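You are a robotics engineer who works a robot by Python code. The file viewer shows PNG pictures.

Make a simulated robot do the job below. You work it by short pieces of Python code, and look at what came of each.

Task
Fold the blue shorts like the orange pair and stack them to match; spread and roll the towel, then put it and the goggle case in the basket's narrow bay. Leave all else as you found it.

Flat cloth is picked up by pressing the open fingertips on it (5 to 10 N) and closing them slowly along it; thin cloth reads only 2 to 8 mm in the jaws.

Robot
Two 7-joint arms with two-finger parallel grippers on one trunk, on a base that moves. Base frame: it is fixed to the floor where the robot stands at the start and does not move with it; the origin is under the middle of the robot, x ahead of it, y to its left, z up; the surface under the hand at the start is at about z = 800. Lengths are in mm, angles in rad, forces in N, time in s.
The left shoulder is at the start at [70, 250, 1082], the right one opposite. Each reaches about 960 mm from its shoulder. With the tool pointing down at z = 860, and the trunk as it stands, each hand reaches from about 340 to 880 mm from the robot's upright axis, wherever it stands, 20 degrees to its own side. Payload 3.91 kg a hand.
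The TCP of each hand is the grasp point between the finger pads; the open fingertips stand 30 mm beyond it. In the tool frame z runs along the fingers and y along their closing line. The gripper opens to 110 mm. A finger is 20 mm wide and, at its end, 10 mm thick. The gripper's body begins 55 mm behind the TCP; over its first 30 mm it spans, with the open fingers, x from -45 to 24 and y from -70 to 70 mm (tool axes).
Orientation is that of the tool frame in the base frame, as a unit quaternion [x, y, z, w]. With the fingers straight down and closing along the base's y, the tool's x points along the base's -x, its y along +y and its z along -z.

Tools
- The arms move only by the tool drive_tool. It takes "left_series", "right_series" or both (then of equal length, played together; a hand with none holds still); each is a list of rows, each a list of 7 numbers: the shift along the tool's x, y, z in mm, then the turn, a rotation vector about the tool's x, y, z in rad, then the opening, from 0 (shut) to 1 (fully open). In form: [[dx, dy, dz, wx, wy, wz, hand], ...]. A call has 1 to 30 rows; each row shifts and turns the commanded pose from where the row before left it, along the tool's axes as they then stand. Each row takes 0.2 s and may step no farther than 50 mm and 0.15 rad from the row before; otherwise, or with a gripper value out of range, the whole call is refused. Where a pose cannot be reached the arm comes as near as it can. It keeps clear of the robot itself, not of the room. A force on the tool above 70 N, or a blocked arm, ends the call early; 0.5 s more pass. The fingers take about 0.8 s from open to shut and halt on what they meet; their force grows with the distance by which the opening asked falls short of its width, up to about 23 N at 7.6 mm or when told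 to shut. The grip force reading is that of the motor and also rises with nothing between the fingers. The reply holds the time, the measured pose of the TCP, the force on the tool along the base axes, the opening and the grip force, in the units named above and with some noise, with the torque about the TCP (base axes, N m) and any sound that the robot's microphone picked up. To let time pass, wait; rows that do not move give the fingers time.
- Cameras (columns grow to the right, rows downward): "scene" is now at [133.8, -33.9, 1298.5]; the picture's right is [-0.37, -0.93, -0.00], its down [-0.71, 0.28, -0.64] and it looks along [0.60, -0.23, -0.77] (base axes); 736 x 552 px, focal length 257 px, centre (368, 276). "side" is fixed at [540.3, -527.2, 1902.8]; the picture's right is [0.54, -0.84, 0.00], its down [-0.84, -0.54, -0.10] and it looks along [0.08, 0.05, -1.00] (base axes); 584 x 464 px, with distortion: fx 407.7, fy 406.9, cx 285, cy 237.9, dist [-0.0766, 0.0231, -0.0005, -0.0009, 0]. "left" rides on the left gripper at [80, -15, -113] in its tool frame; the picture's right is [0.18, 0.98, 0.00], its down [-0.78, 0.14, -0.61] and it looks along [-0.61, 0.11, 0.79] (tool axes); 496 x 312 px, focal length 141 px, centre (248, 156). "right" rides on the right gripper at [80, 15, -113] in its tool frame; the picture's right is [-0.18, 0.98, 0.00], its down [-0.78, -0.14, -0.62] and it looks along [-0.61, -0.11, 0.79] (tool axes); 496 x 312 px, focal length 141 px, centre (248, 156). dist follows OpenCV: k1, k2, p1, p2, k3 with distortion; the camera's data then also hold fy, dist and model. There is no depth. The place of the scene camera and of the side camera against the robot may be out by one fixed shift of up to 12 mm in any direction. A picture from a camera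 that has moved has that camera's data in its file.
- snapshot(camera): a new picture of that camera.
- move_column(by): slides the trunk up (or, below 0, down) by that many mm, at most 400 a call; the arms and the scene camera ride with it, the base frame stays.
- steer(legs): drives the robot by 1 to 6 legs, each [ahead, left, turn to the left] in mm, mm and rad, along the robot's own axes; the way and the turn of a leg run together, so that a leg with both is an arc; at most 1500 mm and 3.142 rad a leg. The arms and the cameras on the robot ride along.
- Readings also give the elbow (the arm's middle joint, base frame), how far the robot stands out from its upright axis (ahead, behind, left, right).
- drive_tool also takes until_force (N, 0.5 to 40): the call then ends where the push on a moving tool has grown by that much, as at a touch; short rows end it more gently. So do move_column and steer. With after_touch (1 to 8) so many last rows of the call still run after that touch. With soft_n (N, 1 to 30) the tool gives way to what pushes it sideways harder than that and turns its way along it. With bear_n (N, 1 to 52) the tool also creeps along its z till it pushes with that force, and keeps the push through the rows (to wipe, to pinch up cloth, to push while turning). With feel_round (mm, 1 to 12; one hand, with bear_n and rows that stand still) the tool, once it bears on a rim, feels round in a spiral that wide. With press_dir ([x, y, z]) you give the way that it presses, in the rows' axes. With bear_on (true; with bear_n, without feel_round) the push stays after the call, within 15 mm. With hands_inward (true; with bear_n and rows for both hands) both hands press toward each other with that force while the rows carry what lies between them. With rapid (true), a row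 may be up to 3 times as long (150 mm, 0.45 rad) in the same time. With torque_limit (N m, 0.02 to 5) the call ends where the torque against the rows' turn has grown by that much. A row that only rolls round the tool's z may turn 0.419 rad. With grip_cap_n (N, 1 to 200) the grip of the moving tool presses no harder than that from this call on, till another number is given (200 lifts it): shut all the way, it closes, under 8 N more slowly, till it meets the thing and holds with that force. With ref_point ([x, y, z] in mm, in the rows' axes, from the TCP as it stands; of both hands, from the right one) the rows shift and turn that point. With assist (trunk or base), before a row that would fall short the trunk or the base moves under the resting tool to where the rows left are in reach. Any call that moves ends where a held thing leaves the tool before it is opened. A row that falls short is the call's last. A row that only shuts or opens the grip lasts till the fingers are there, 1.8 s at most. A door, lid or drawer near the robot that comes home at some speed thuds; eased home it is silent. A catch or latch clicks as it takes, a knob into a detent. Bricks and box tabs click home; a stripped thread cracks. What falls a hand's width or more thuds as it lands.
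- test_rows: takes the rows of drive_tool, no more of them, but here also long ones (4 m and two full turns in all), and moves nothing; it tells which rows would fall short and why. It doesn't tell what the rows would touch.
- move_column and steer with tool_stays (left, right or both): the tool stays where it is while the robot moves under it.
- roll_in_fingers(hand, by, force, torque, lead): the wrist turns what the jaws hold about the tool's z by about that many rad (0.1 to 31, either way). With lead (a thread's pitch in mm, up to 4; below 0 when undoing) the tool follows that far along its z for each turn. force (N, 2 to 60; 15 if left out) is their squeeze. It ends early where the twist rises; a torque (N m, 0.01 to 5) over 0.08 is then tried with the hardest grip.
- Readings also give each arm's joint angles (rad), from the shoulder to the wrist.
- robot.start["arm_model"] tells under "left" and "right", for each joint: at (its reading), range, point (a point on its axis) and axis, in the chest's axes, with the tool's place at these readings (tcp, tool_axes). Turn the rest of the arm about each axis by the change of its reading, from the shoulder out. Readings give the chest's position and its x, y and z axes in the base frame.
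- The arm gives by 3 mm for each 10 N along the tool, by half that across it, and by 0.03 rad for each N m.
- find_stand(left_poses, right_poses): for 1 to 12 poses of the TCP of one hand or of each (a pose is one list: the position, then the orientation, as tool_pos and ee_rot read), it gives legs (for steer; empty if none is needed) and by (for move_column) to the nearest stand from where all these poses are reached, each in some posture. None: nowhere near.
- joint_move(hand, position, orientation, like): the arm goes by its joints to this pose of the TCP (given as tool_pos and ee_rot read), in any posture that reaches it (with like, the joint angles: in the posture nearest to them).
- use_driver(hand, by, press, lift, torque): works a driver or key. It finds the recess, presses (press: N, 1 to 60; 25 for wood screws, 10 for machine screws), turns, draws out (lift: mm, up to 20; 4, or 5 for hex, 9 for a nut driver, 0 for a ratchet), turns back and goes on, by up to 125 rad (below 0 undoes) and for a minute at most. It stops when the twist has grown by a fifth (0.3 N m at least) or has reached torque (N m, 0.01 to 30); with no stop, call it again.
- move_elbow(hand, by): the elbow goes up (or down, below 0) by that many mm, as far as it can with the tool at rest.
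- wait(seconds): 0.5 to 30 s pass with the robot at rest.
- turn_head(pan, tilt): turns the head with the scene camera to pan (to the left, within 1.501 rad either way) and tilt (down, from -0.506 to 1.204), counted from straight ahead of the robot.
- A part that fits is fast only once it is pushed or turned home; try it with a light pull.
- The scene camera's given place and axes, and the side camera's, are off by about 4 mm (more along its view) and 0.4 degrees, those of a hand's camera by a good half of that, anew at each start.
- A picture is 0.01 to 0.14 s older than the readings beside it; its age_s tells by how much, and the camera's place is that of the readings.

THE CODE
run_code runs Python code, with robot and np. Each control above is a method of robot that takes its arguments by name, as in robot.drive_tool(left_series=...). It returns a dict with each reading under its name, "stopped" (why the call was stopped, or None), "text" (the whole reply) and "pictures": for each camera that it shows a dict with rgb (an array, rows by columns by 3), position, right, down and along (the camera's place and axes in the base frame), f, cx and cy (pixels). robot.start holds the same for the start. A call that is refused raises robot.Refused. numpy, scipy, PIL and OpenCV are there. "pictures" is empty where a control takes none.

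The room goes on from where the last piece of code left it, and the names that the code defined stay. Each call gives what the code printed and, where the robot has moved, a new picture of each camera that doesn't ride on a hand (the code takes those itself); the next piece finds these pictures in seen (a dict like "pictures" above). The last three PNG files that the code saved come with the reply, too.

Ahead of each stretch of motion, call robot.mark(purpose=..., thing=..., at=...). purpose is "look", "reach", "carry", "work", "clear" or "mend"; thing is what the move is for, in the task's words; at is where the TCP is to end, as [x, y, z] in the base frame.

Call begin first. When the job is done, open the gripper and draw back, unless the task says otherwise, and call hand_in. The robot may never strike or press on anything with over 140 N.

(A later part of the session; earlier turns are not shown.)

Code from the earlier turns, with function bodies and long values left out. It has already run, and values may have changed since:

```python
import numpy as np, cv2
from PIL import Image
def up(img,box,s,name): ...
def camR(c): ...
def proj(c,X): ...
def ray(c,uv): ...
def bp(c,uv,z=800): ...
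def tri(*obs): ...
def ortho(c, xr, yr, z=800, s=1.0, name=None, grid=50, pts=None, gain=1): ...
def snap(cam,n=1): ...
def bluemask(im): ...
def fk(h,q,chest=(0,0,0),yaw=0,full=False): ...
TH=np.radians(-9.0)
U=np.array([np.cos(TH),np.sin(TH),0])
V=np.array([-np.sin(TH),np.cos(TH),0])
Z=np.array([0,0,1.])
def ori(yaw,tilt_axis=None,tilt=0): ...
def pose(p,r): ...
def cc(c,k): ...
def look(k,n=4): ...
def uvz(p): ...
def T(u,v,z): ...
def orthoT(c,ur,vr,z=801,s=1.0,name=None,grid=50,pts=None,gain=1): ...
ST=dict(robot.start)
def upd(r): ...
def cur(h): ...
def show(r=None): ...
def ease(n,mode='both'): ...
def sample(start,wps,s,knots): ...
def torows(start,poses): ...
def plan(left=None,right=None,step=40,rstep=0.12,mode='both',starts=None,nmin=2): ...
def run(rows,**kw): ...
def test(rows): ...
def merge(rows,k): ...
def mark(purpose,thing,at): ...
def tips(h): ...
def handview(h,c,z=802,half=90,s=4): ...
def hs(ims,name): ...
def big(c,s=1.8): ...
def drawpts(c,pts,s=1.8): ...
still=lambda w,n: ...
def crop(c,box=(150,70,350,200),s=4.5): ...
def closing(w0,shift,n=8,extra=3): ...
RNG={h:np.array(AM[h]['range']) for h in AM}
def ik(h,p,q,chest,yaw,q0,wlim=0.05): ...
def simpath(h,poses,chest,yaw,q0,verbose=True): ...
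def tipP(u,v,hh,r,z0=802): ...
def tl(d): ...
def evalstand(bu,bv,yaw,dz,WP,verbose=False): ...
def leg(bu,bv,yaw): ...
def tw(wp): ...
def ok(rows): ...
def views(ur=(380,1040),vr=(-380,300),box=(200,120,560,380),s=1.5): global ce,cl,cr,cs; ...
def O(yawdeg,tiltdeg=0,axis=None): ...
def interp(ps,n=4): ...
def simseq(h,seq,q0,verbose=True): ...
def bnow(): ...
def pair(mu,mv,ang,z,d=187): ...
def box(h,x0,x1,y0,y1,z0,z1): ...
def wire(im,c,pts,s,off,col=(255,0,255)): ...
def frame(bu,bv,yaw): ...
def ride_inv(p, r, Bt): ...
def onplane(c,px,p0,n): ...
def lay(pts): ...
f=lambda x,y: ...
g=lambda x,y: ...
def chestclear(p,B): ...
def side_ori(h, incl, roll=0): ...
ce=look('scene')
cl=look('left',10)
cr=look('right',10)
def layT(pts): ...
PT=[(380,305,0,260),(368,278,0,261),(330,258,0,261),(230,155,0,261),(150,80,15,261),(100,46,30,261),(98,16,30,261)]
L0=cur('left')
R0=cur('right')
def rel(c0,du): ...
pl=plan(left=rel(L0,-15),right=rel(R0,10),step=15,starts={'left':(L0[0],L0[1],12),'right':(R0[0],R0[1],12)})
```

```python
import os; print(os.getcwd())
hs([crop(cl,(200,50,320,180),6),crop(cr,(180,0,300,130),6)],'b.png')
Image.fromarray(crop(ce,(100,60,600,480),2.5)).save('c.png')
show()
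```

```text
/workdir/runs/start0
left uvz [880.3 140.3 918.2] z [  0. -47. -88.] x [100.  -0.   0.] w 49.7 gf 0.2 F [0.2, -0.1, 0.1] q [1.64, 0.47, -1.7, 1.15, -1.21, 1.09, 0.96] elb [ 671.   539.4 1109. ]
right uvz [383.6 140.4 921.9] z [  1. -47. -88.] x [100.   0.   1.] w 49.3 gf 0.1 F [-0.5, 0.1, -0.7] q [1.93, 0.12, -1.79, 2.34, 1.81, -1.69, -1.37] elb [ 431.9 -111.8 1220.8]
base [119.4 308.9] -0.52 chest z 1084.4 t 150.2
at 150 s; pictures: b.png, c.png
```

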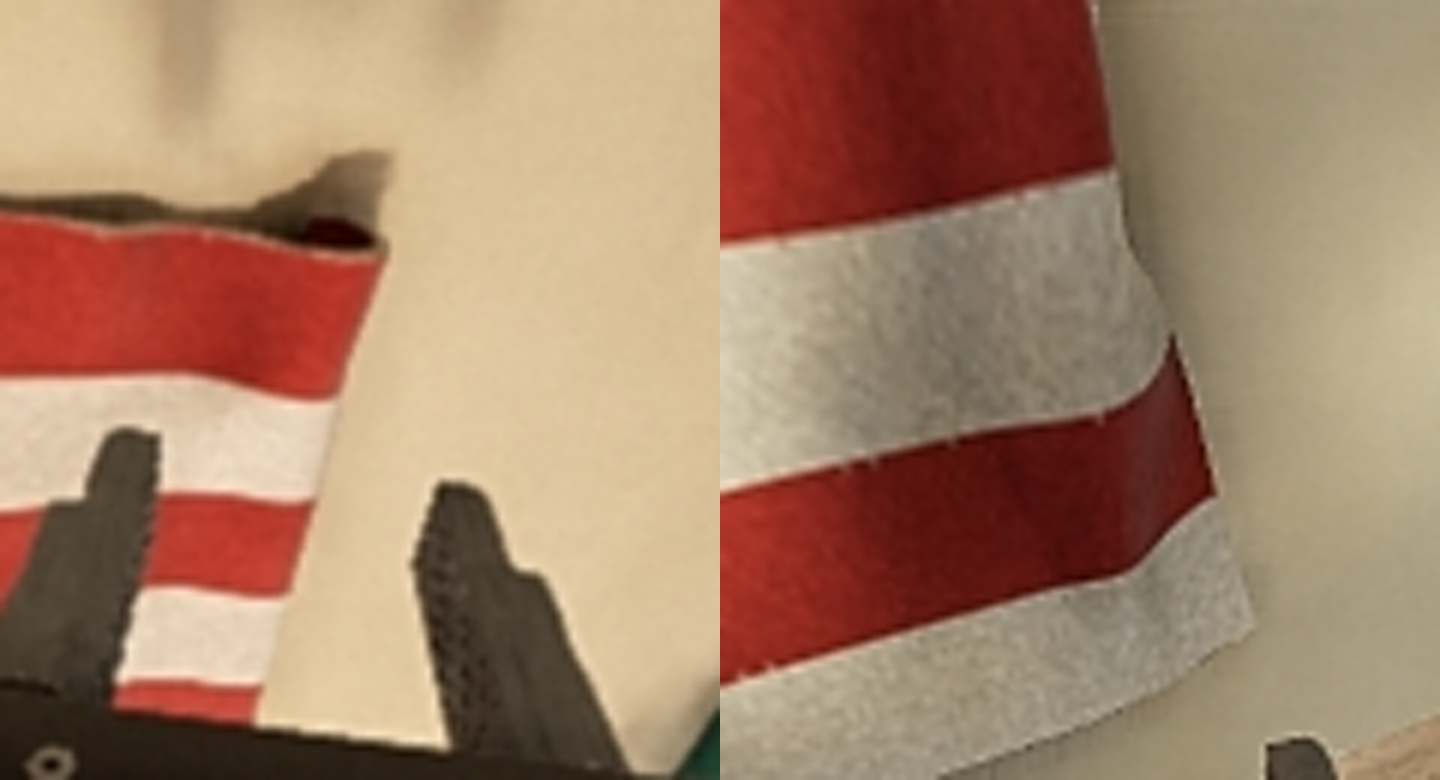

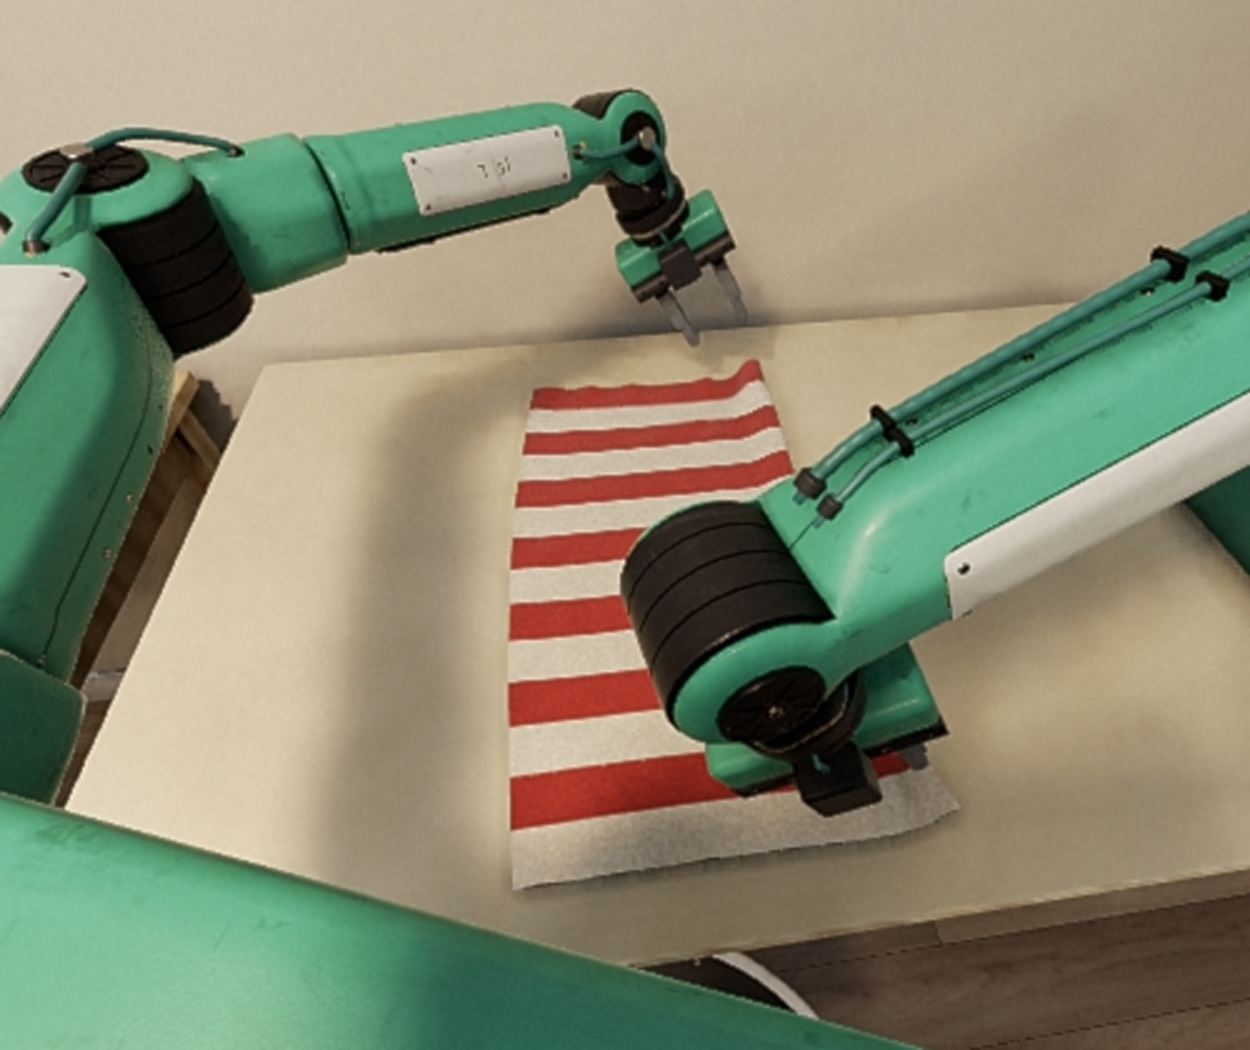

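```python
print(np.round(RNG['left'],2).tolist()); print(np.round(RNG['right'],2).tolist())
orthoT(ce,(280,1000),(-50,500),803,1.5,'c.png',grid=50)
B=bnow(); print(B)
qL=np.array(ST['left_joint angles']); qR=np.array(ST['right_joint angles'])
Bz=(B[0],B[1],B[2],1084)
rl=side_ori('left',62)
for rr in [side_ori('right',90),side_ori('right',70),O(180,0),O(180,-15,V)]:
    simseq('right',[(cur('right')[0],cur('right')[1],Bz),(tipP(460,335,0,rr),rr,Bz),(tipP(460,395,0,rr),rr,Bz)],qR); print()
simseq('left',[(cur('left')[0],cur('left')[1],Bz),(tipP(820,325,0,rl),rl,Bz),(tipP(820,395,0,rl),rl,Bz)],qL)
```

```text
[[-1.15, 2.97], [-0.4, 2.57], [-2.57, 2.57], [0.03, 2.51], [-2.86, 2.86], [-2.01, 2.01], [-3.0, 3.0]]
[[-1.15, 2.97], [-0.4, 2.57], [-2.57, 2.57], [0.03, 2.51], [-2.86, 2.86], [-2.01, 2.01], [-3.0, 3.0]]
(np.float64(122.4497402534493), np.float64(308.88899228263784), np.float64(-0.36292036732051036), 1084.4)
r [460. 335. 832.] err 7 [1.69, -0.14, -1.82, 1.97, 1.57, -1.28, -2.97] elb [ 488.8  -17.1 1126.9]
r [460. 395. 832.] err 6 [1.63, -0.27, -1.77, 1.83, 1.57, -1.35, -2.97] elb [ 496.4   36.  1104.3]

r [460.  324.7 830.2] err 9 [1.92, -0.05, -2.05, 2.1, 1.57, -0.63, -2.97] elb [ 463.2  -46.5 1212.1]
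r [460.  384.7 830.2] err 6 [1.79, -0.14, -1.92, 1.98, 1.56, -0.79, -2.97] elb [ 483.3  -15.6 1164. ]

r [460. 335. 832.] err 0 [1.61, -0.11, -1.77, 1.96, 1.53, -1.37, -1.44] elb [ 489.   -26.6 1097.4]
r [460. 395. 832.] err 0 [1.5, -0.25, -1.69, 1.83, 1.48, -1.48, -1.42] elb [ 495.4   27.7 1055.8]

r [452.2 335.  831. ] err 0 [1.62, -0.14, -1.8, 2.09, 1.25, -1.42, -1.22] elb [ 491.2  -14.  1102.3]
r [452.2 395.  831. ] err 0 [1.49, -0.27, -1.72, 1.96, 1.2, -1.56, -1.25] elb [ 495.7   38.3 1052.6]

l [820.  339.1 828.5] err 0 [1.38, 0.96, -1.53, 1.62, -1.4, 1.05, -0.64] elb [ 611.6  731.8 1038.2]
l [820.  409.1 828.5] err 0 [1.31, 1.1, -1.45, 1.65, -1.37, 1.1, -0.76] elb [ 578.6  776.6 1035.4]
at 150 s; pictures: c.png
```

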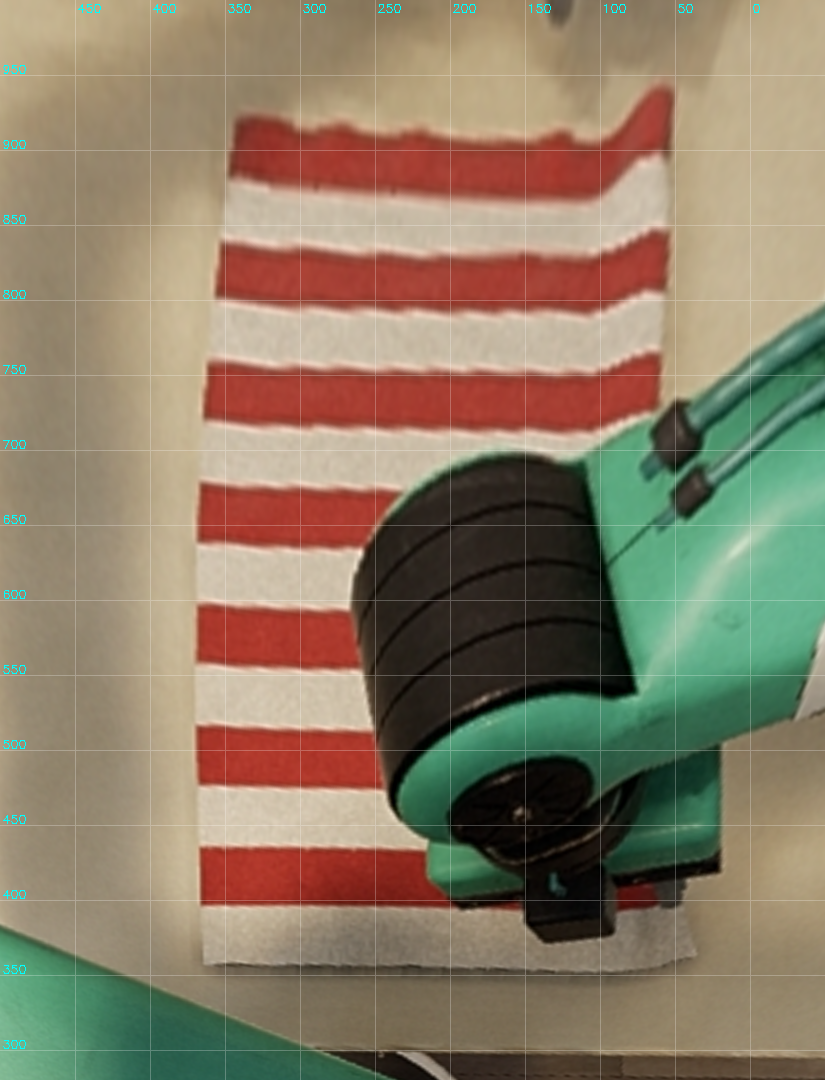

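```python
rl=side_ori('left',62); rr=O(180,0)
pl=tipP(820,322,9,rl); pr=tipP(465,332,11,rr)
rows=plan(left=[(pl+Z*35-V*30,rl,40),(pl,rl,40)],right=[(pr+Z*35-V*30,rr,24),(pr,rr,24)])
if ok(rows):
    mark('reach','towel',pl); r=run(rows); show(r)
    views((280,1030),(-100,500),(100,60,600,480),1.5)
```

```text
15 rows: every row is in reach
stopped: None
left uvz [820.5 336.8 837. ] z [  0. -47. -88.] x [ -0. -88.  47.] w 40.7 gf 0.0 F [0.5, -0.1, 0.0] q [1.48, 0.97, -1.64, 1.63, -1.35, 1.02, -0.64] elb [ 611.4  729.4 1060.9]
right uvz [465.3 332.4 842.7] z [  -0.    0. -100.] x [100.  -1.  -0.] w 24.2 gf 0.1 F [0.3, 0.1, 0.2] q [1.65, -0.11, -1.76, 1.95, 1.57, -1.36, -1.45] elb [ 483.5  -29.7 1111.9]
base [119.4 308.9] -0.52 chest z 1083.6 t 153.8
at 154 s; pictures: scene, side, a.png, b.png, c.png
```

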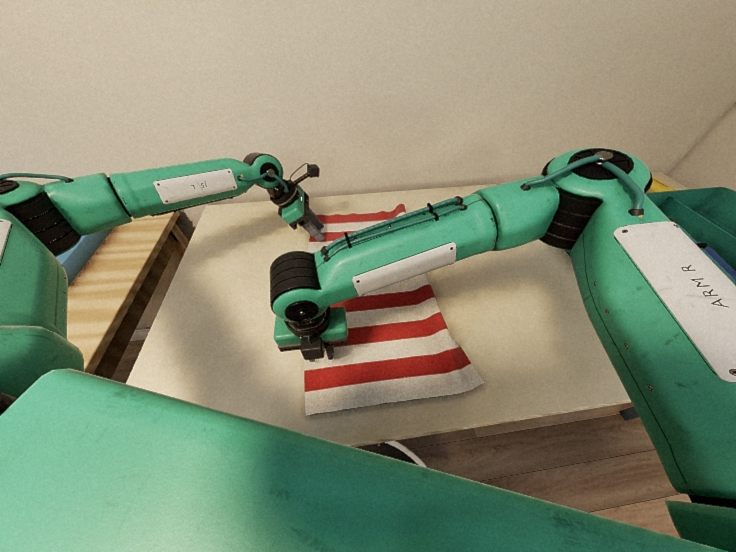

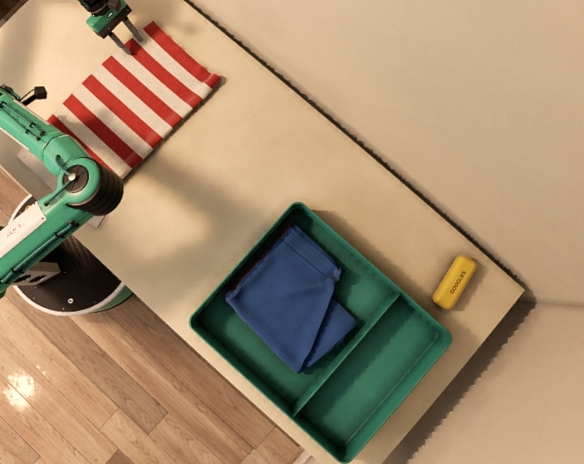

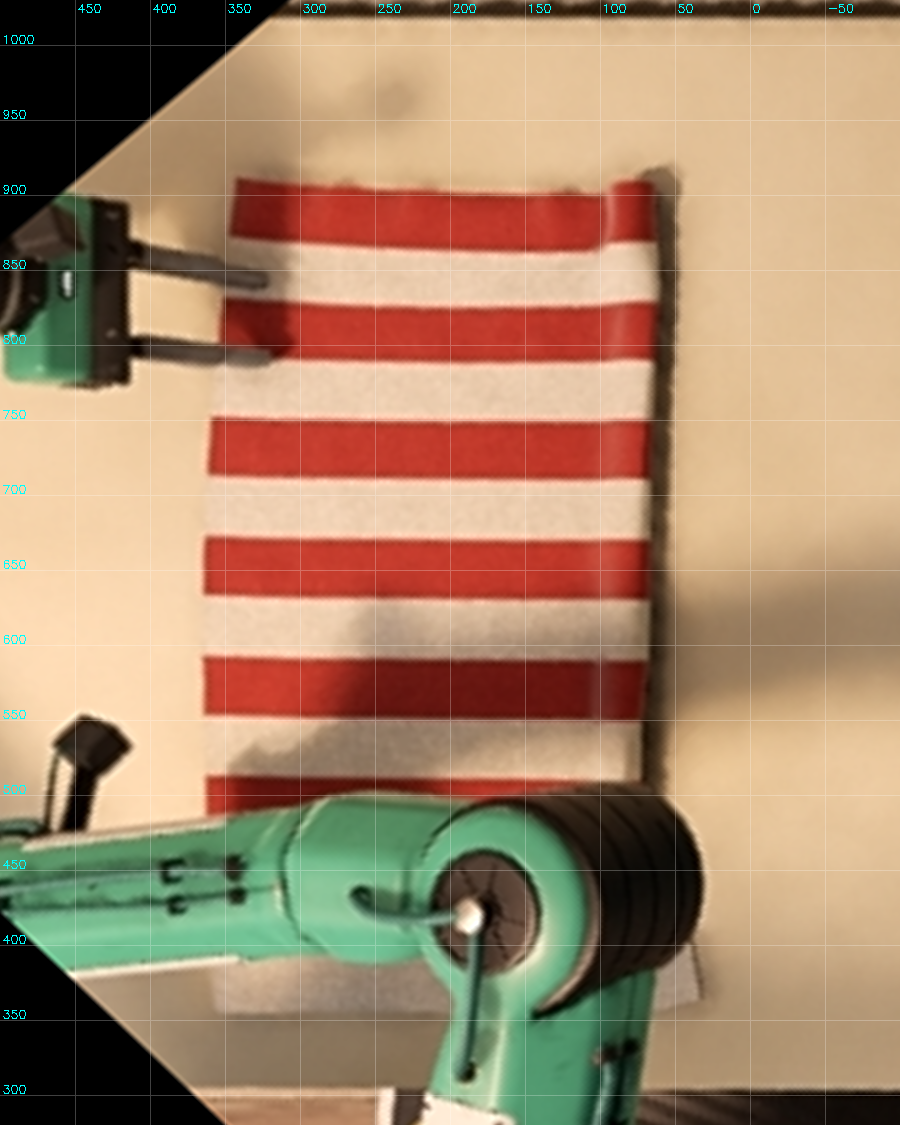

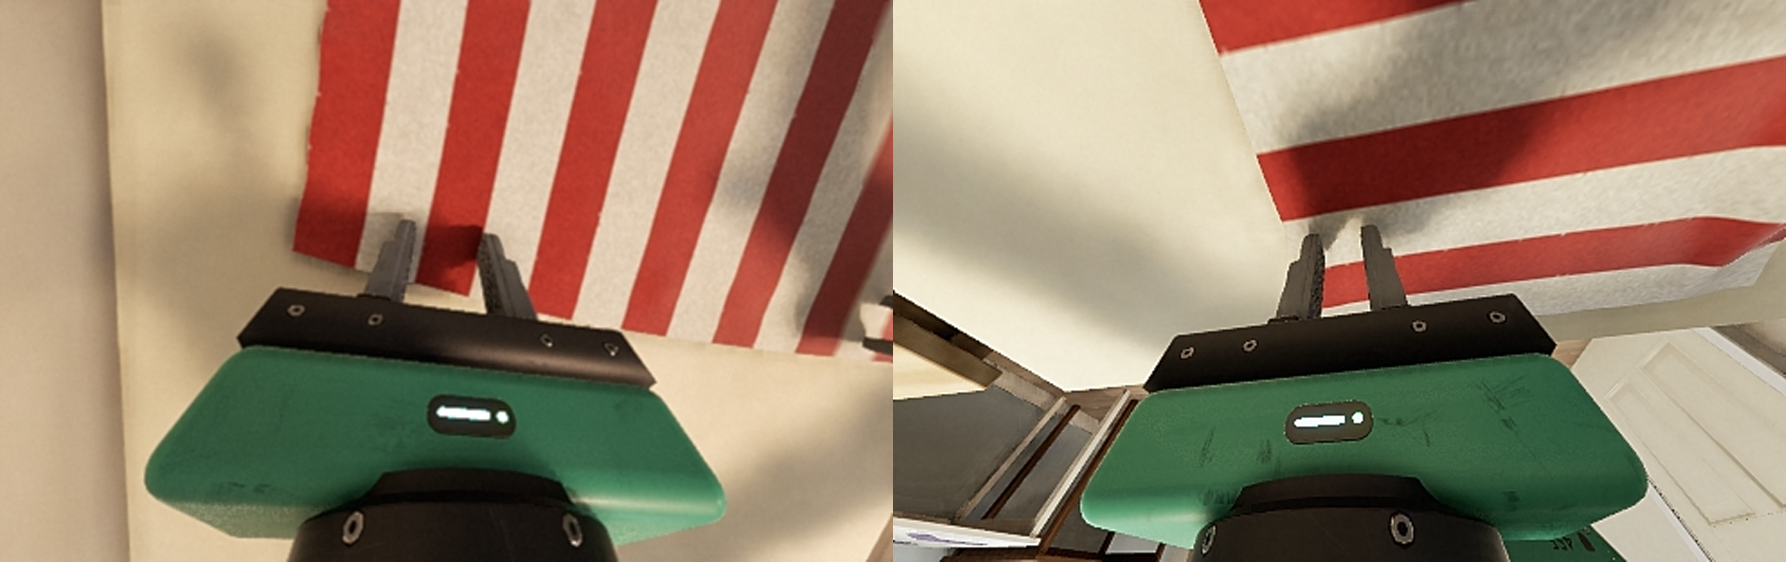

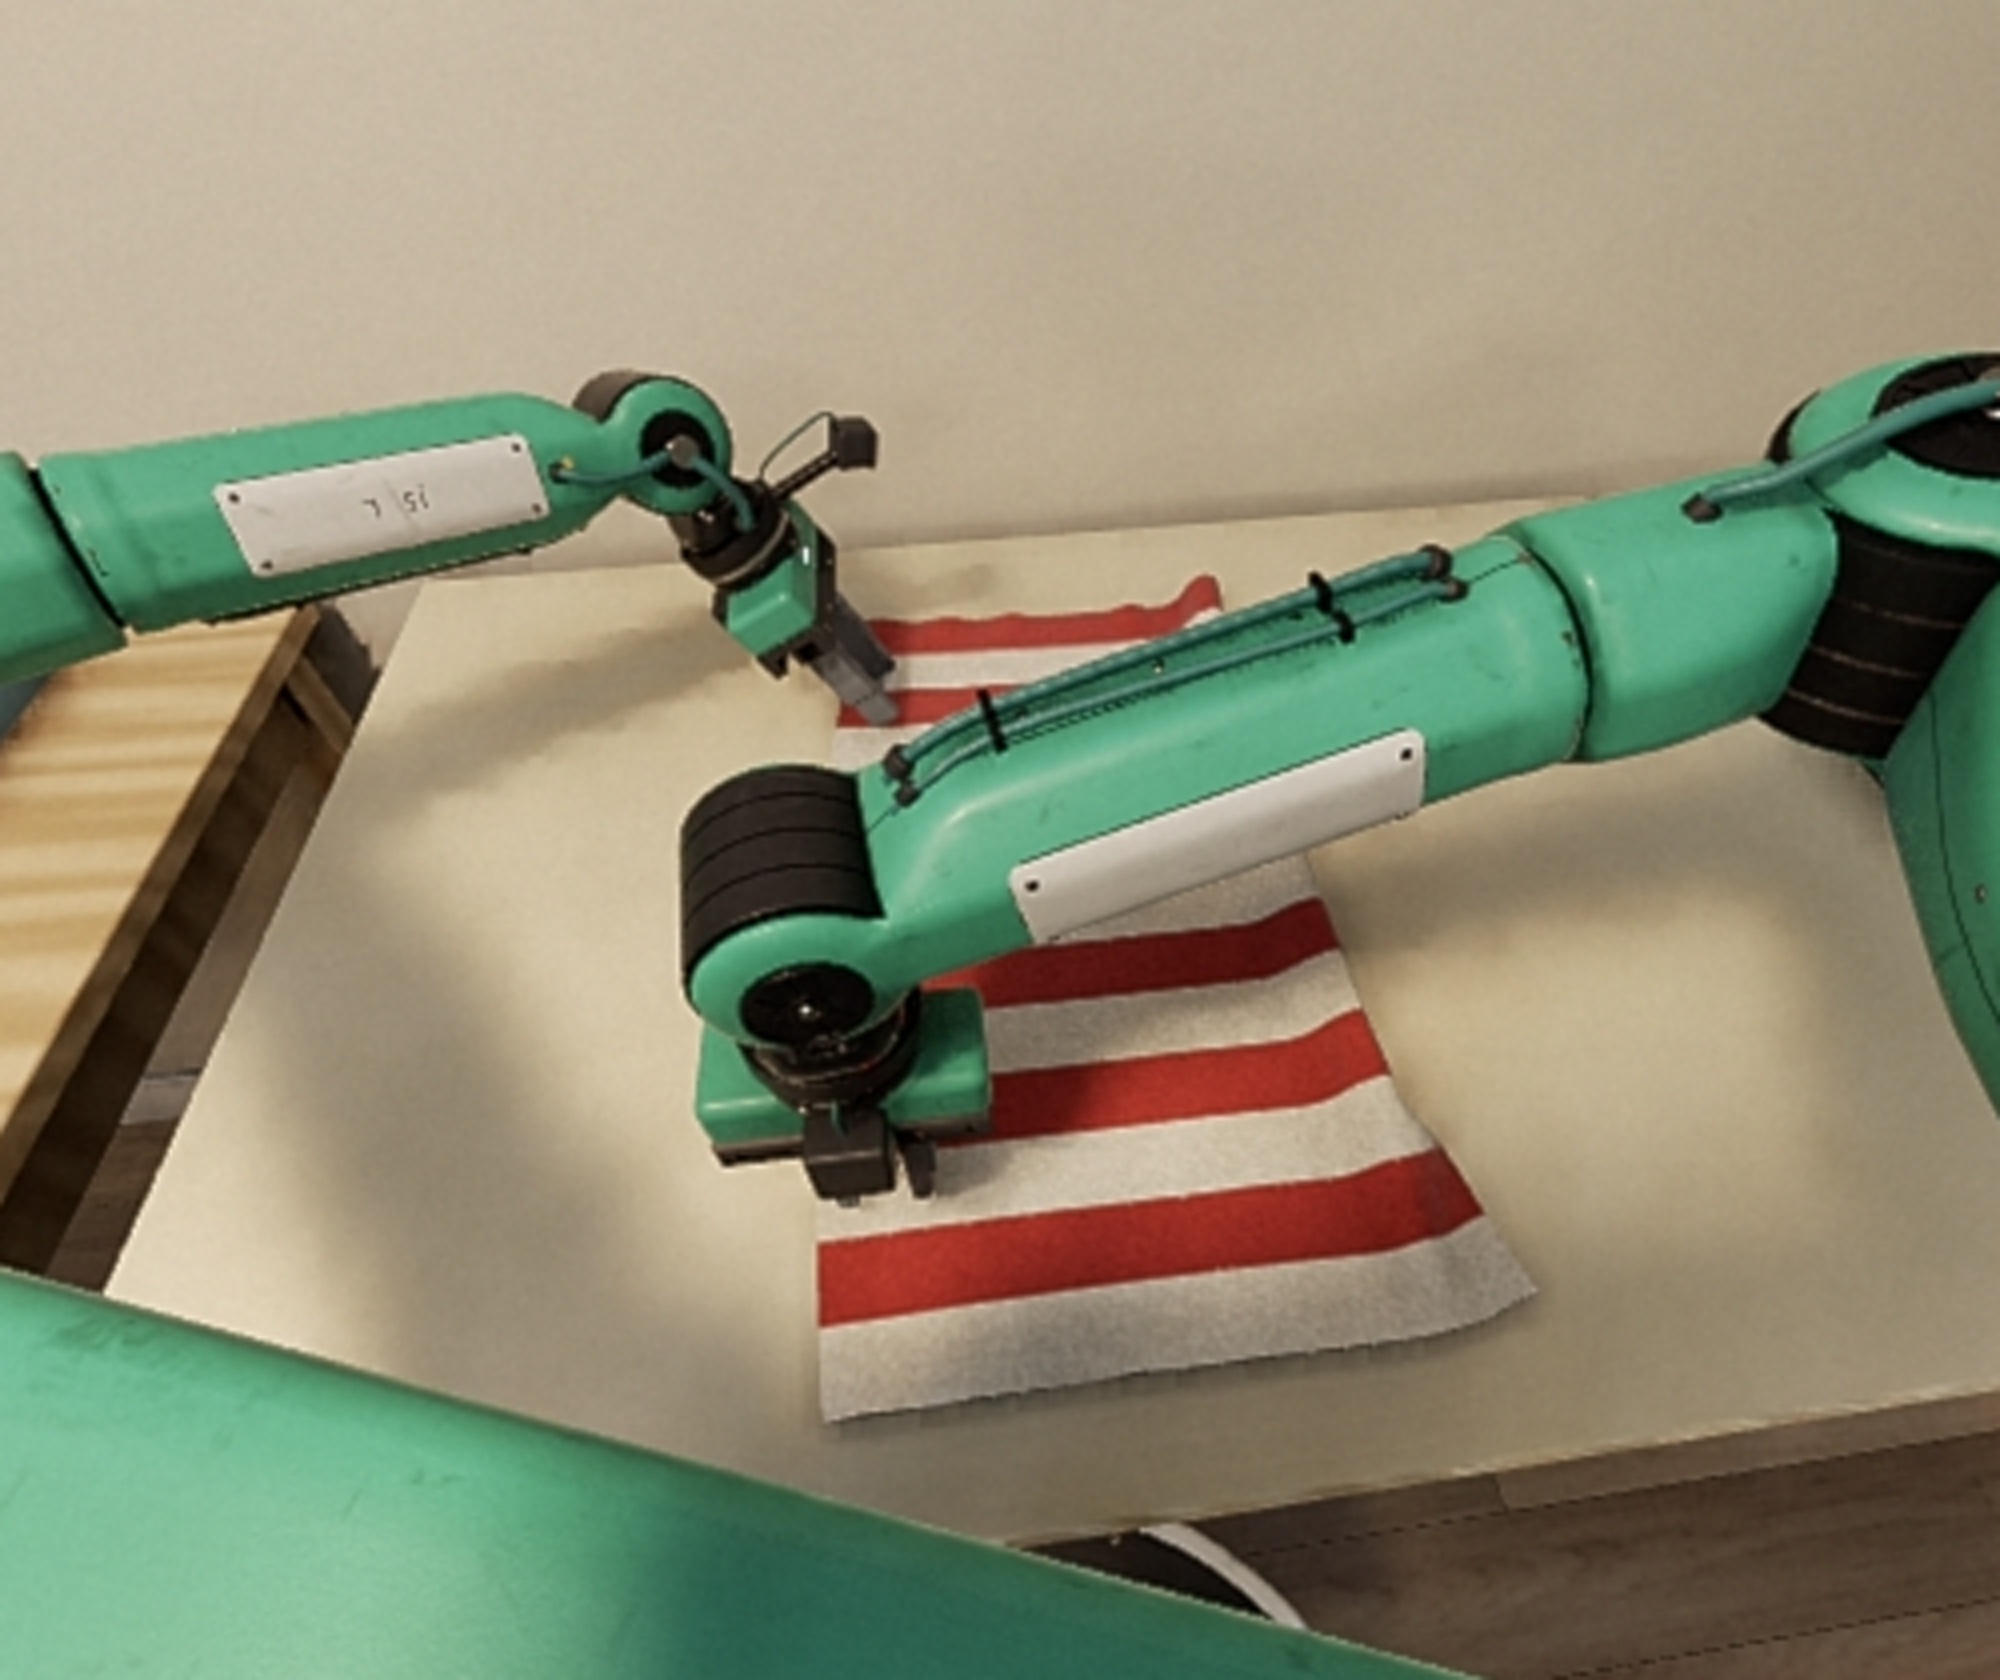

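```python
pl,ql,_=cur('left'); pr,qr,_=cur('right')
rows=plan(left=[(pl+V*72,ql,40)],right=[(pr+V*60,qr,24)],step=9)
rows={'left_series':still(40,4)+rows['left_series'],'right_series':still(24,4)+rows['right_series']}
if ok(rows):
    mark('work','towel',pl+V*72-Z*4); r=run(rows,bear_n=4); show(r)
    cs=look('side'); orthoT(cs,(280,1030),(-100,500),802,1.5,'a.png',grid=50)
    cl=look('left'); cr=look('right'); hs([big(cl),big(cr)],'b.png')
```

```text
14 rows: every row is in reach
stopped: None
left uvz [821.  398.6 830.9] z [  0. -48. -88.] x [  0. -88.  48.] w 39.8 gf 0.0 F [-1.4, -4.6, 16.1] q [1.44, 1.09, -1.61, 1.64, -1.3, 1.03, -0.77] elb [ 581.7  769.4 1057.1]
right uvz [464.3 391.3 836.1] z [  -0.    0. -100.] x [100.  -1.  -0.] w 24.2 gf 0.0 F [0.4, -1.7, 4.7] q [1.62, -0.26, -1.75, 1.82, 1.57, -1.37, -1.43] elb [ 491.5   29.2 1100.1]
base [119.5 308.8] -0.52 chest z 1084.2 t 157.0
at 157 s; pictures: scene, side, a.png, b.png
```

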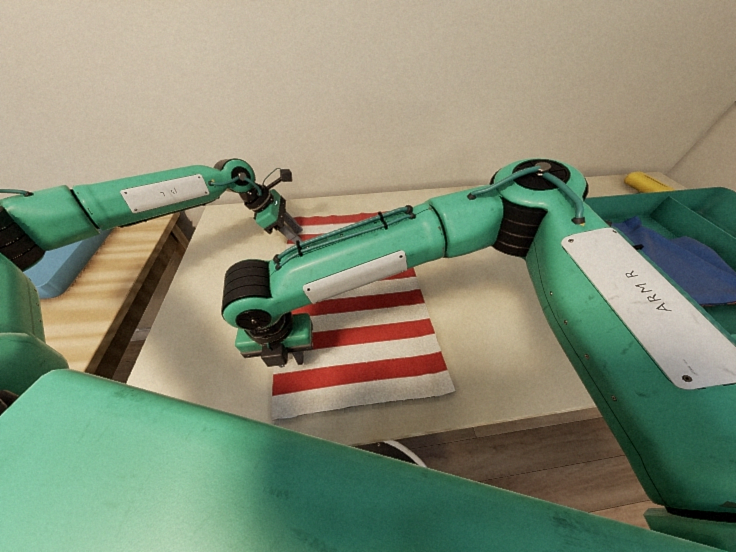

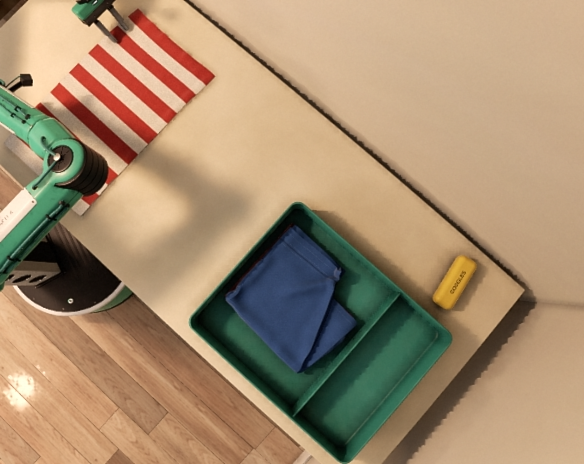

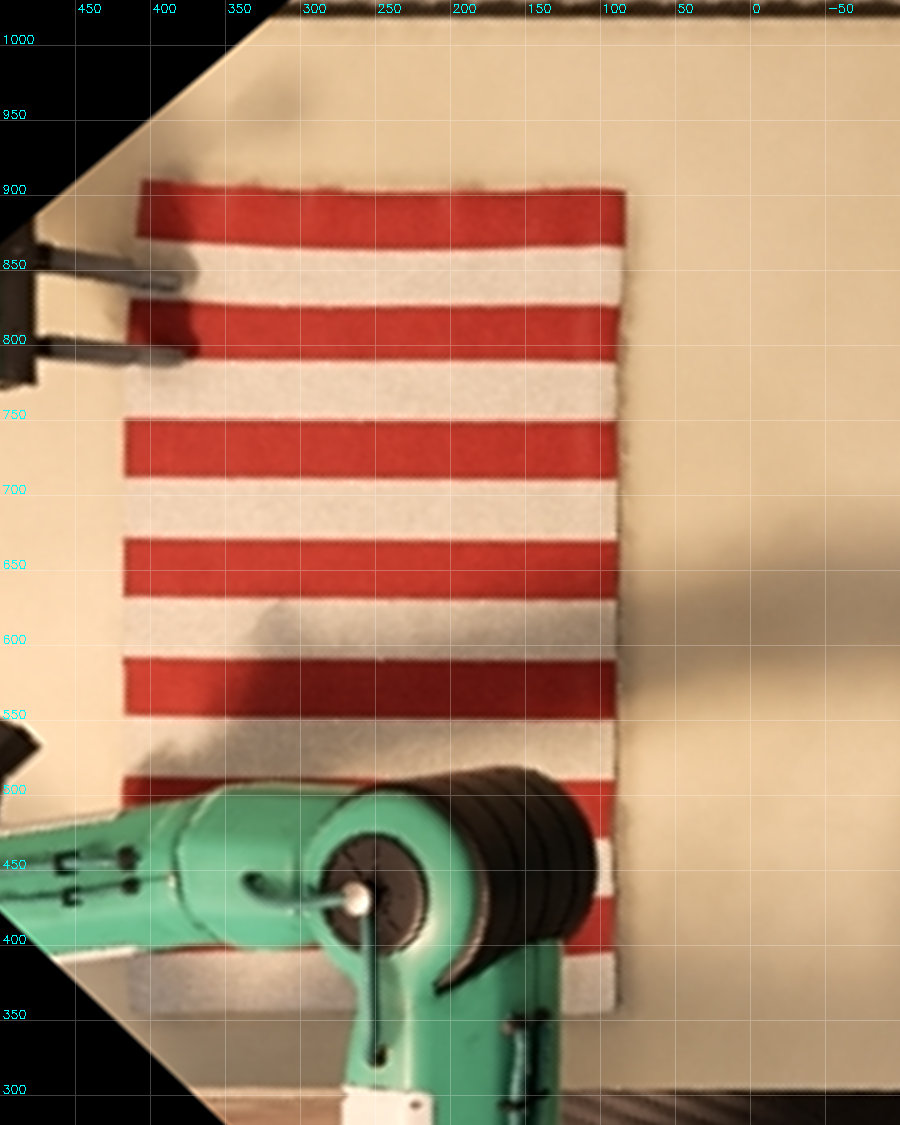

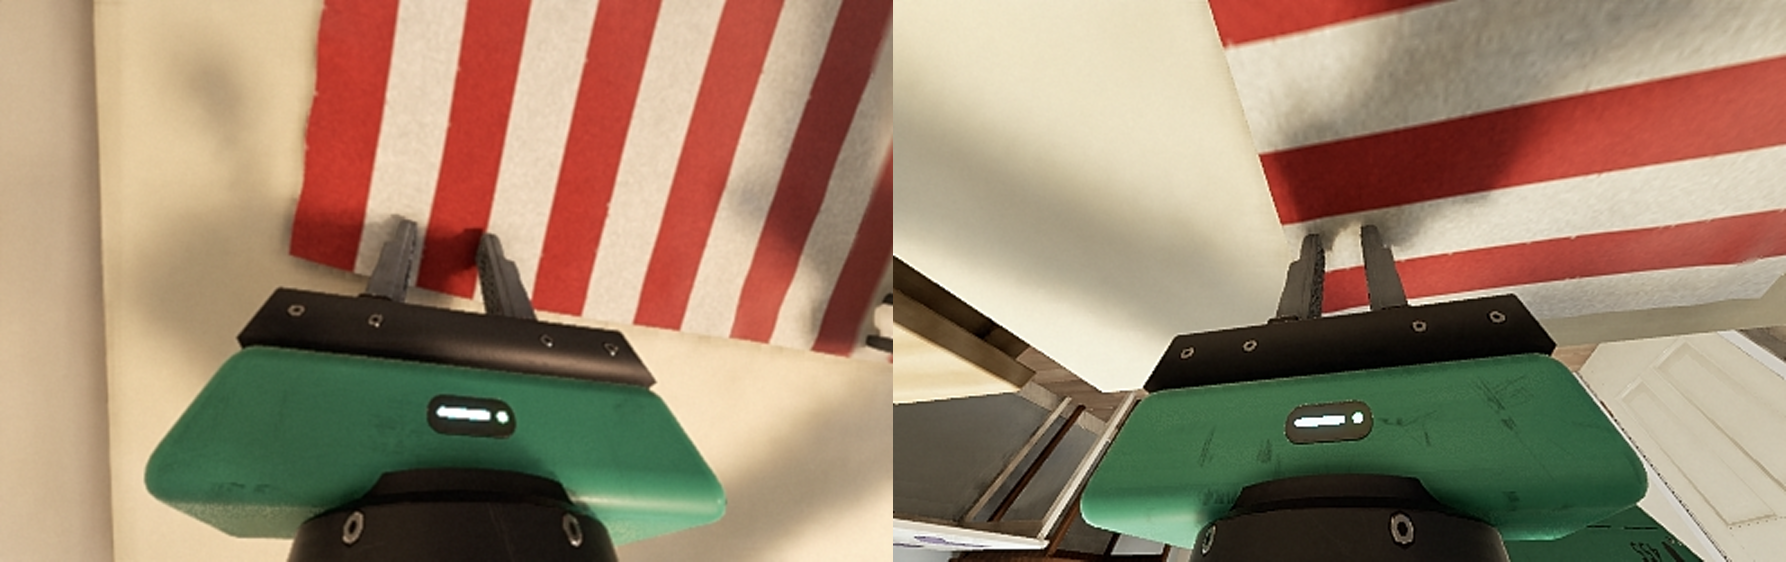

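```python
vc=253
def windpath(h,amax=390,u0=375):
    s=1 if h=='left' else -1
    out=[]
    for a in np.arange(0,amax+1,30):
        inc=np.interp(a,[0,60,270,360,420],[28,0,0,22,22]); ht=np.interp(a,[0,60,140,220,300,360,420],[9,75,122,122,70,22,22])
        r=side_ori(h,inc,a); out.append((tipP(u0+a*0.33+ (ht-9)*0.5,vc+s*89,ht,r),r,0))
    return out
def virt(h,path,Bt,rise):
    res=[]
    for p,r,w in path:
        p2,r2=ride_inv(p,r,Bt); res.append((p2-Z*rise,r2,w))
    return res
for bu in (0,80,150):
  for rise in (0,150,300):
    path=virt('left',windpath('left'),(bu,vc,0),rise)
    rows=torows(cur('left'),path)
    t=robot.test_rows(left_series=rows)['text']; print(bu,rise,t[:420]); print()
```

```text
0 0 left hand would fall short: row 12, 13, 14 (row 12: joint 3, 7 at its end (1 is at the shoulder); short by 5.0 mm and 0.157 rad; another posture of the arm reaches the last pose; with assist the robot looks for a place from which the rows are in reach)

0 150 left hand would fall short: row 13, 14 (row 13: joint 3, 7 at its end (1 is at the shoulder); short by 17.0 mm and 0.471 rad; another posture of the arm reaches the last pose; with assist the robot looks for a place from which the rows are in reach)

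0 300 left hand would fall short: row 13, 14 (row 13: joint 3, 7 at its end (1 is at the shoulder); short by 15.0 mm and 0.384 rad; another posture of the arm reaches the last pose; with assist the robot looks for a place from which the rows are in reach)

80 0 left hand would fall short: row 1, 2, 3, 12, 13, 14 (row 1: the arm would meet the other arm; short by 49.0 mm and 0.087 rad; another posture of the arm reaches the last pose; with assist the robot looks for a place from which the rows are in reach)

80 150 left hand would fall short: row 13, 14 (row 13: joint 3, 7 at its end (1 is at the shoulder); short by 9.0 mm and 0.262 rad; another posture of the arm reaches the last pose; with assist the robot looks for a place from which the rows are in reach)

80 300 left hand would fall short: row 13, 14 (row 13: joint 3, 7 at its end (1 is at the shoulder); short by 6.0 mm and 0.157 rad; another posture of the arm reaches the last pose; with assist the robot looks for a place from which the rows are in reach)

150 0 left hand would fall short: row 1, 2, 3, 4, 5, 6, 7, 8, 9, 10, 11, 12, 13 (row 1: the arm would meet the other arm; short by 112.0 mm and 0.175 rad; another posture of the arm reaches the last pose; with assist the robot looks for a place from which the rows are in reach)

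150 150 left hand would fall short: row 14 (row 14: joint 3, 7 at its end (1 is at the shoulder); short by 11.0 mm and 0.524 rad; another posture of the arm reaches the last pose; with assist the robot looks for a place from which the rows are in reach)

150 300 left hand would fall short: row 14 (row 14: joint 3, 7 at its end (1 is at the shoulder); short by 10.0 mm and 0.489 rad; another posture of the arm reaches the last pose; with assist the robot looks for a place from which the rows are in reach)
at 157 s; pictures: scene, side
```

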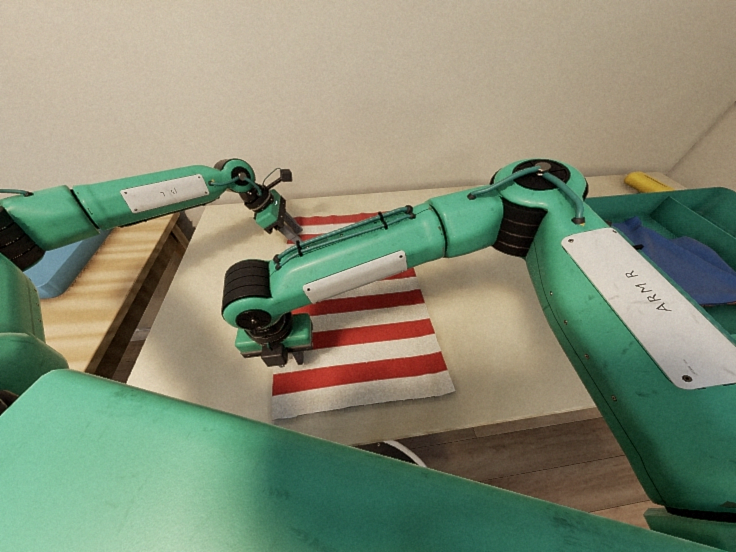

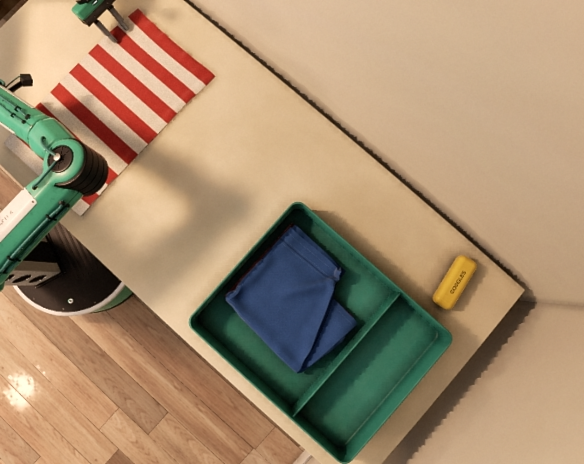

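```python
print(robot.start['text'][:2500]); print([k for k in ST.keys()])
Bs=(150,vc,0,1284)
for h,q0 in (('left',ST['left_joint angles']),):
    path=windpath(h,360)
    q,e,er=ik(h,path[0][0],path[0][1],T(150,vc,1284),TH,np.array([1.0,1.0,-1.7,2.0,-1.0,0.46,-1.1])); print(np.round(q,2),e,er)
    simseq(h,[(p,r,Bs) for p,r,w in path],q)
```

```text
clock: 0.0
left_tool_pos: [498.0, -50.8, 961.6]
left_ee_rot: [0.003, 1.0, 0.001, -0.001]
left_force: [0.0, 0.0, 0.0]
left_ft_torque: [0.0, 0.0, 0.0]
left_gripper_width: 110.0
left_gripper_force: 0.2
left_joint angles: [1.524, 0.199, -1.332, 1.751, -1.576, 1.805, -1.602]
left_elbow: [465.9, 310.2, 1067.9]
right_tool_pos: [406.2, -565.7, 1017.1]
right_ee_rot: [0.002, 1.0, -0.004, 0.0]
right_force: [0.0, 0.0, 0.0]
right_ft_torque: [0.0, 0.0, 0.0]
right_gripper_width: 110.0
right_gripper_force: 0.0
right_joint angles: [0.351, 1.963, -0.311, 1.925, 1.927, -1.503, 0.218]
right_elbow: [37.0, -622.0, 1226.9]
trunk travel left (down, up): [-517.0, 423.0]
robot x, y, heading: [-0.7, 0.6, -0.004]
stands out: [540.0, 290.0, 370.0, 700.0]
chest position: [3.2, -2.0, 1081.8]
chest axes: [[1.0, 0.0, -0.0031], [0.0, 1.0, 0.0019], [0.0031, -0.0019, 1.0]]
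head pan, tilt: [-0.375, 0.869]
['stopped', 'text', 'clock', 'left_tool_pos', 'left_ee_rot', 'left_force', 'left_ft_torque', 'left_gripper_width', 'left_gripper_force', 'left_joint angles', 'left_elbow', 'right_tool_pos', 'right_ee_rot', 'right_force', 'right_ft_torque', 'right_gripper_width', 'right_gripper_force', 'right_joint angles', 'right_elbow', 'trunk travel left (down, up)', 'robot x, y, heading', 'stands out', 'chest position', 'chest axes', 'head pan, tilt', 'pictures', 'arm_model', "left joints allow a turn about the tool's z of", "right joints allow a turn about the tool's z of", 'left_mean force', 'right_mean force', 'cut short']
[ 0.5  1.1 -1.7  2.1 -1.2  0.2 -1.6] 0.010908158329269323 2.2257203028711973e-05
l [401.4 371.1 851.3] err 0 [0.17, 1.07, -1.24, 2.06, -0.63, 0.45, -1.62] elb [ 259.2  845.9 1078.1]
l [427.8 372.  877. ] err 0 [0.17, 1.02, -1.18, 1.96, -0.32, 0.69, -1.34] elb [ 261.8  836.  1063.1]
l [446.5 372.  894.6] err 0 [0.31, 1.05, -1.3, 1.98, -0.22, 0.66, -0.84] elb [ 288.1  841.6 1079. ]
l [465.2 372.  912.2] err 0 [0.44, 1.07, -1.4, 2.0, -0.14, 0.65, -0.33] elb [ 311.   845.2 1094.7]
l [481. 372. 924.] err 0 [0.55, 1.07, -1.47, 2.0, -0.08, 0.64, 0.18] elb [ 328.6  846.1 1106.5]
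l [490.9 372.  924. ] err 0 [0.62, 1.06, -1.53, 1.98, -0.03, 0.65, 0.68] elb [ 340.5  844.3 1110.9]
l [500.8 372.  924. ] err 0 [0.66, 1.05, -1.57, 1.96, -0.01, 0.66, 1.2] elb [ 349.8  842.2 1113.6]
l [504.2 372.  911. ] err 0 [0.67, 1.03, -1.6, 1.92, 0.02, 0.68, 1.69] elb [ 356.   837.5 1109.4]
l [504.4 372.  891.5] err 0 [0.72, 1.0, -1.69, 1.87, 0.1, 0.71, 2.12] elb [ 369.5  830.7 1108. ]
l [504.5 371.8 875.8] err 0 [0.98, 0.97, -2.01, 1.89, 0.29, 0.61, 2.49] elb [ 412.2  824.7 1142.5]
l [502.4 371.  855.6] err 0 [1.2, 0.88, -2.31, 1.91, 0.6, 0.54, 2.76] elb [ 461.3  803.1 1175.6]
l [500.3 369.8 835.2] err 5 [1.34, 0.74, -2.54, 1.93, 0.99, 0.5, 2.97] elb [ 507.8  767.2 1200.6]
at 157 s; pictures: none, as the robot has not moved
```

```python
cr=look('right'); cl=look('left'); ce=look('scene')
def draw(c,pts,s=2.5):
    im=Image.fromarray(c['rgb']).resize((int(c['rgb'].shape[1]*s),int(c['rgb'].shape[0]*s)),Image.LANCZOS)
    from PIL import ImageDraw
    d=ImageDraw.Draw(im)
    for lab,p in pts:
        if (p-c['position'])@c['along']>0:
            x,y=proj(c,p); d.ellipse([x*s-4,y*s-4,x*s+4,y*s+4],outline='cyan'); d.text((x*s+5,y*s),lab,fill='cyan')
    return im
pts=[(f'{u},{v},{z}',T(u,v,z)) for u in (100,300,500) for v in (700,950) for z in (0,700,1000)]
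draw(cr,pts).save('a.png')
# joint-space way of the right arm after riding to the new stand
q0=np.array(ST['right_joint angles']); ch=T(150,vc,1284)
rp=side_ori('right',28)
for tgt in [tipP(375,vc-89,60,rp),tipP(400,vc-100,110,rp)]:
    q1,e,er=ik('right',tgt,rp,ch,TH,np.array([0.5,1.1,-1.7,2.1,-1.0,0.3,-1.6])); print(np.round(q1,2),e)
    P=np.array([fk('right',q0+(q1-q0)*t,ch,TH)[0] for t in np.linspace(0,1,9)])
    d=P[-1]-P[0]; d/=np.linalg.norm(d)
    for p in P: print(uvz(p), round(np.linalg.norm(np.cross(p-P[0],d))))
```

```text
[ 0.6  1.2 -1.7  2.3 -1.5  0.2 -1.2] 0.049804599360722054
[ 440.8  454.4 1037. ] 0
[ 508.   465.6 1019.5] 69
[ 563.4  454.3 1009.1] 125
[ 597.3  421.4 1000.8] 163
[602.6 373.5 989.9] 176
[577.6 318.9 972.6] 162
[525.9 262.7 946.8] 122
[455.2 204.  913. ] 65
[375.  137.5 876.1] 0
[ 0.7  1.2 -1.6  2.4 -1.4  0.2 -1.2] 0.051474775858790234
[ 440.8  454.4 1037. ] 0
[ 509.   464.1 1025.8] 69
[ 565.8  450.9 1024. ] 126
[ 601.1  415.5 1025.6] 164
[ 607.9  364.9 1024.4] 177
[ 584.9  308.1 1015.4] 162
[536.6 250.7 995.1] 122
[471.6 192.1 963.6] 64
[400.  126.5 926. ] 0
at 157 s; pictures: a.png
```

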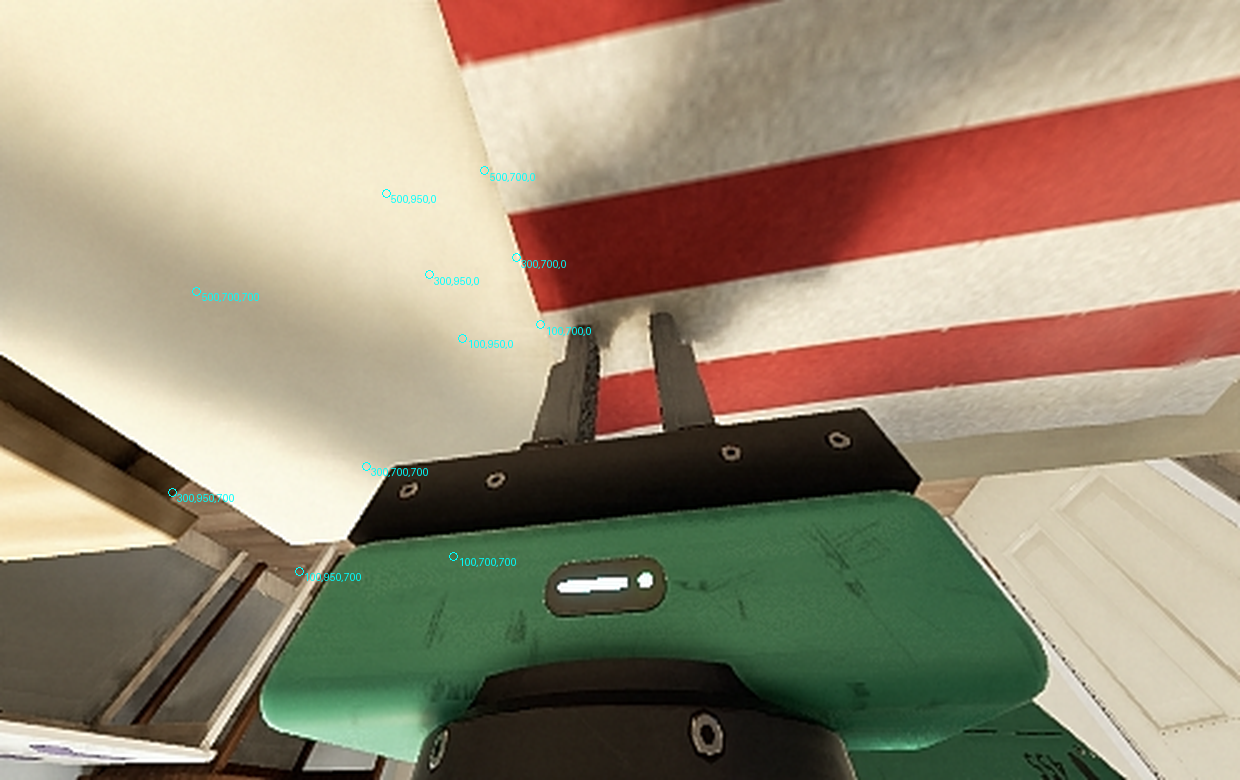

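```python
mark('clear','towel',cur('left')[0]+Z*200)
r=upd(robot.move_column(by=200)); print(r['stopped'])
mark('reach','towel',T(375,vc+115,850))
r=upd(robot.steer(legs=[leg(150,vc,0)])); print(r['stopped'])
r=upd(robot.turn_head(pan=0,tilt=1.15)); show(r)
rp=side_ori('right',28); tgt=tipP(385,vc-95,85,rp)
like=[0.55,1.15,-1.7,2.2,-1.2,0.3,-1.4]
try:
    mark('reach','towel',tgt)
    r=upd(robot.joint_move(hand='right',position=[float(x) for x in tgt],orientation=[float(x) for x in rp.as_quat()],like=like)); show(r)
except robot.Refused as e: print('refused',e)
```

```text
None
None
stopped: None
left uvz [ 772.6  589.5 1022.6] z [ 16. -44. -88.] x [ 31. -83.  47.] w 39.8 gf 0.0 F [0.5, -0.1, 0.1] q [1.44, 1.09, -1.62, 1.65, -1.31, 1.03, -0.76] elb [ 419.2  849.1 1255.8]
right uvz [ 443.8  455.2 1034.9] z [  -0.    0. -100.] x [94. 35. -0.] w 24.2 gf 0.0 F [0.3, 0.0, 0.2] q [1.62, -0.26, -1.75, 1.82, 1.57, -1.37, -1.42] elb [ 596.7  125.  1299.8]
base [146.4 254.3] -0.163 chest z 1283.0 t 163.3
stopped: None
left uvz [ 772.8  588.4 1023.1] z [ 16. -44. -88.] x [ 31. -83.  47.] w 39.8 gf 0.2 F [0.6, 0.1, 0.2] q [1.43, 1.09, -1.61, 1.64, -1.31, 1.04, -0.76] elb [ 419.2  849.1 1254. ]
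right uvz [385.1 130.8 901.6] z [  0.  88. -47.] x [ 1. 47. 88.] w 24.2 gf 0.0 F [1.1, -1.3, 0.0] q [0.35, 1.2, -1.38, 2.34, -1.56, 0.3, -1.14] elb [ 273.1 -361.9 1132. ]
base [146.4 254.3] -0.163 chest z 1282.8 t 167.9
at 168 s; pictures: scene, side
```

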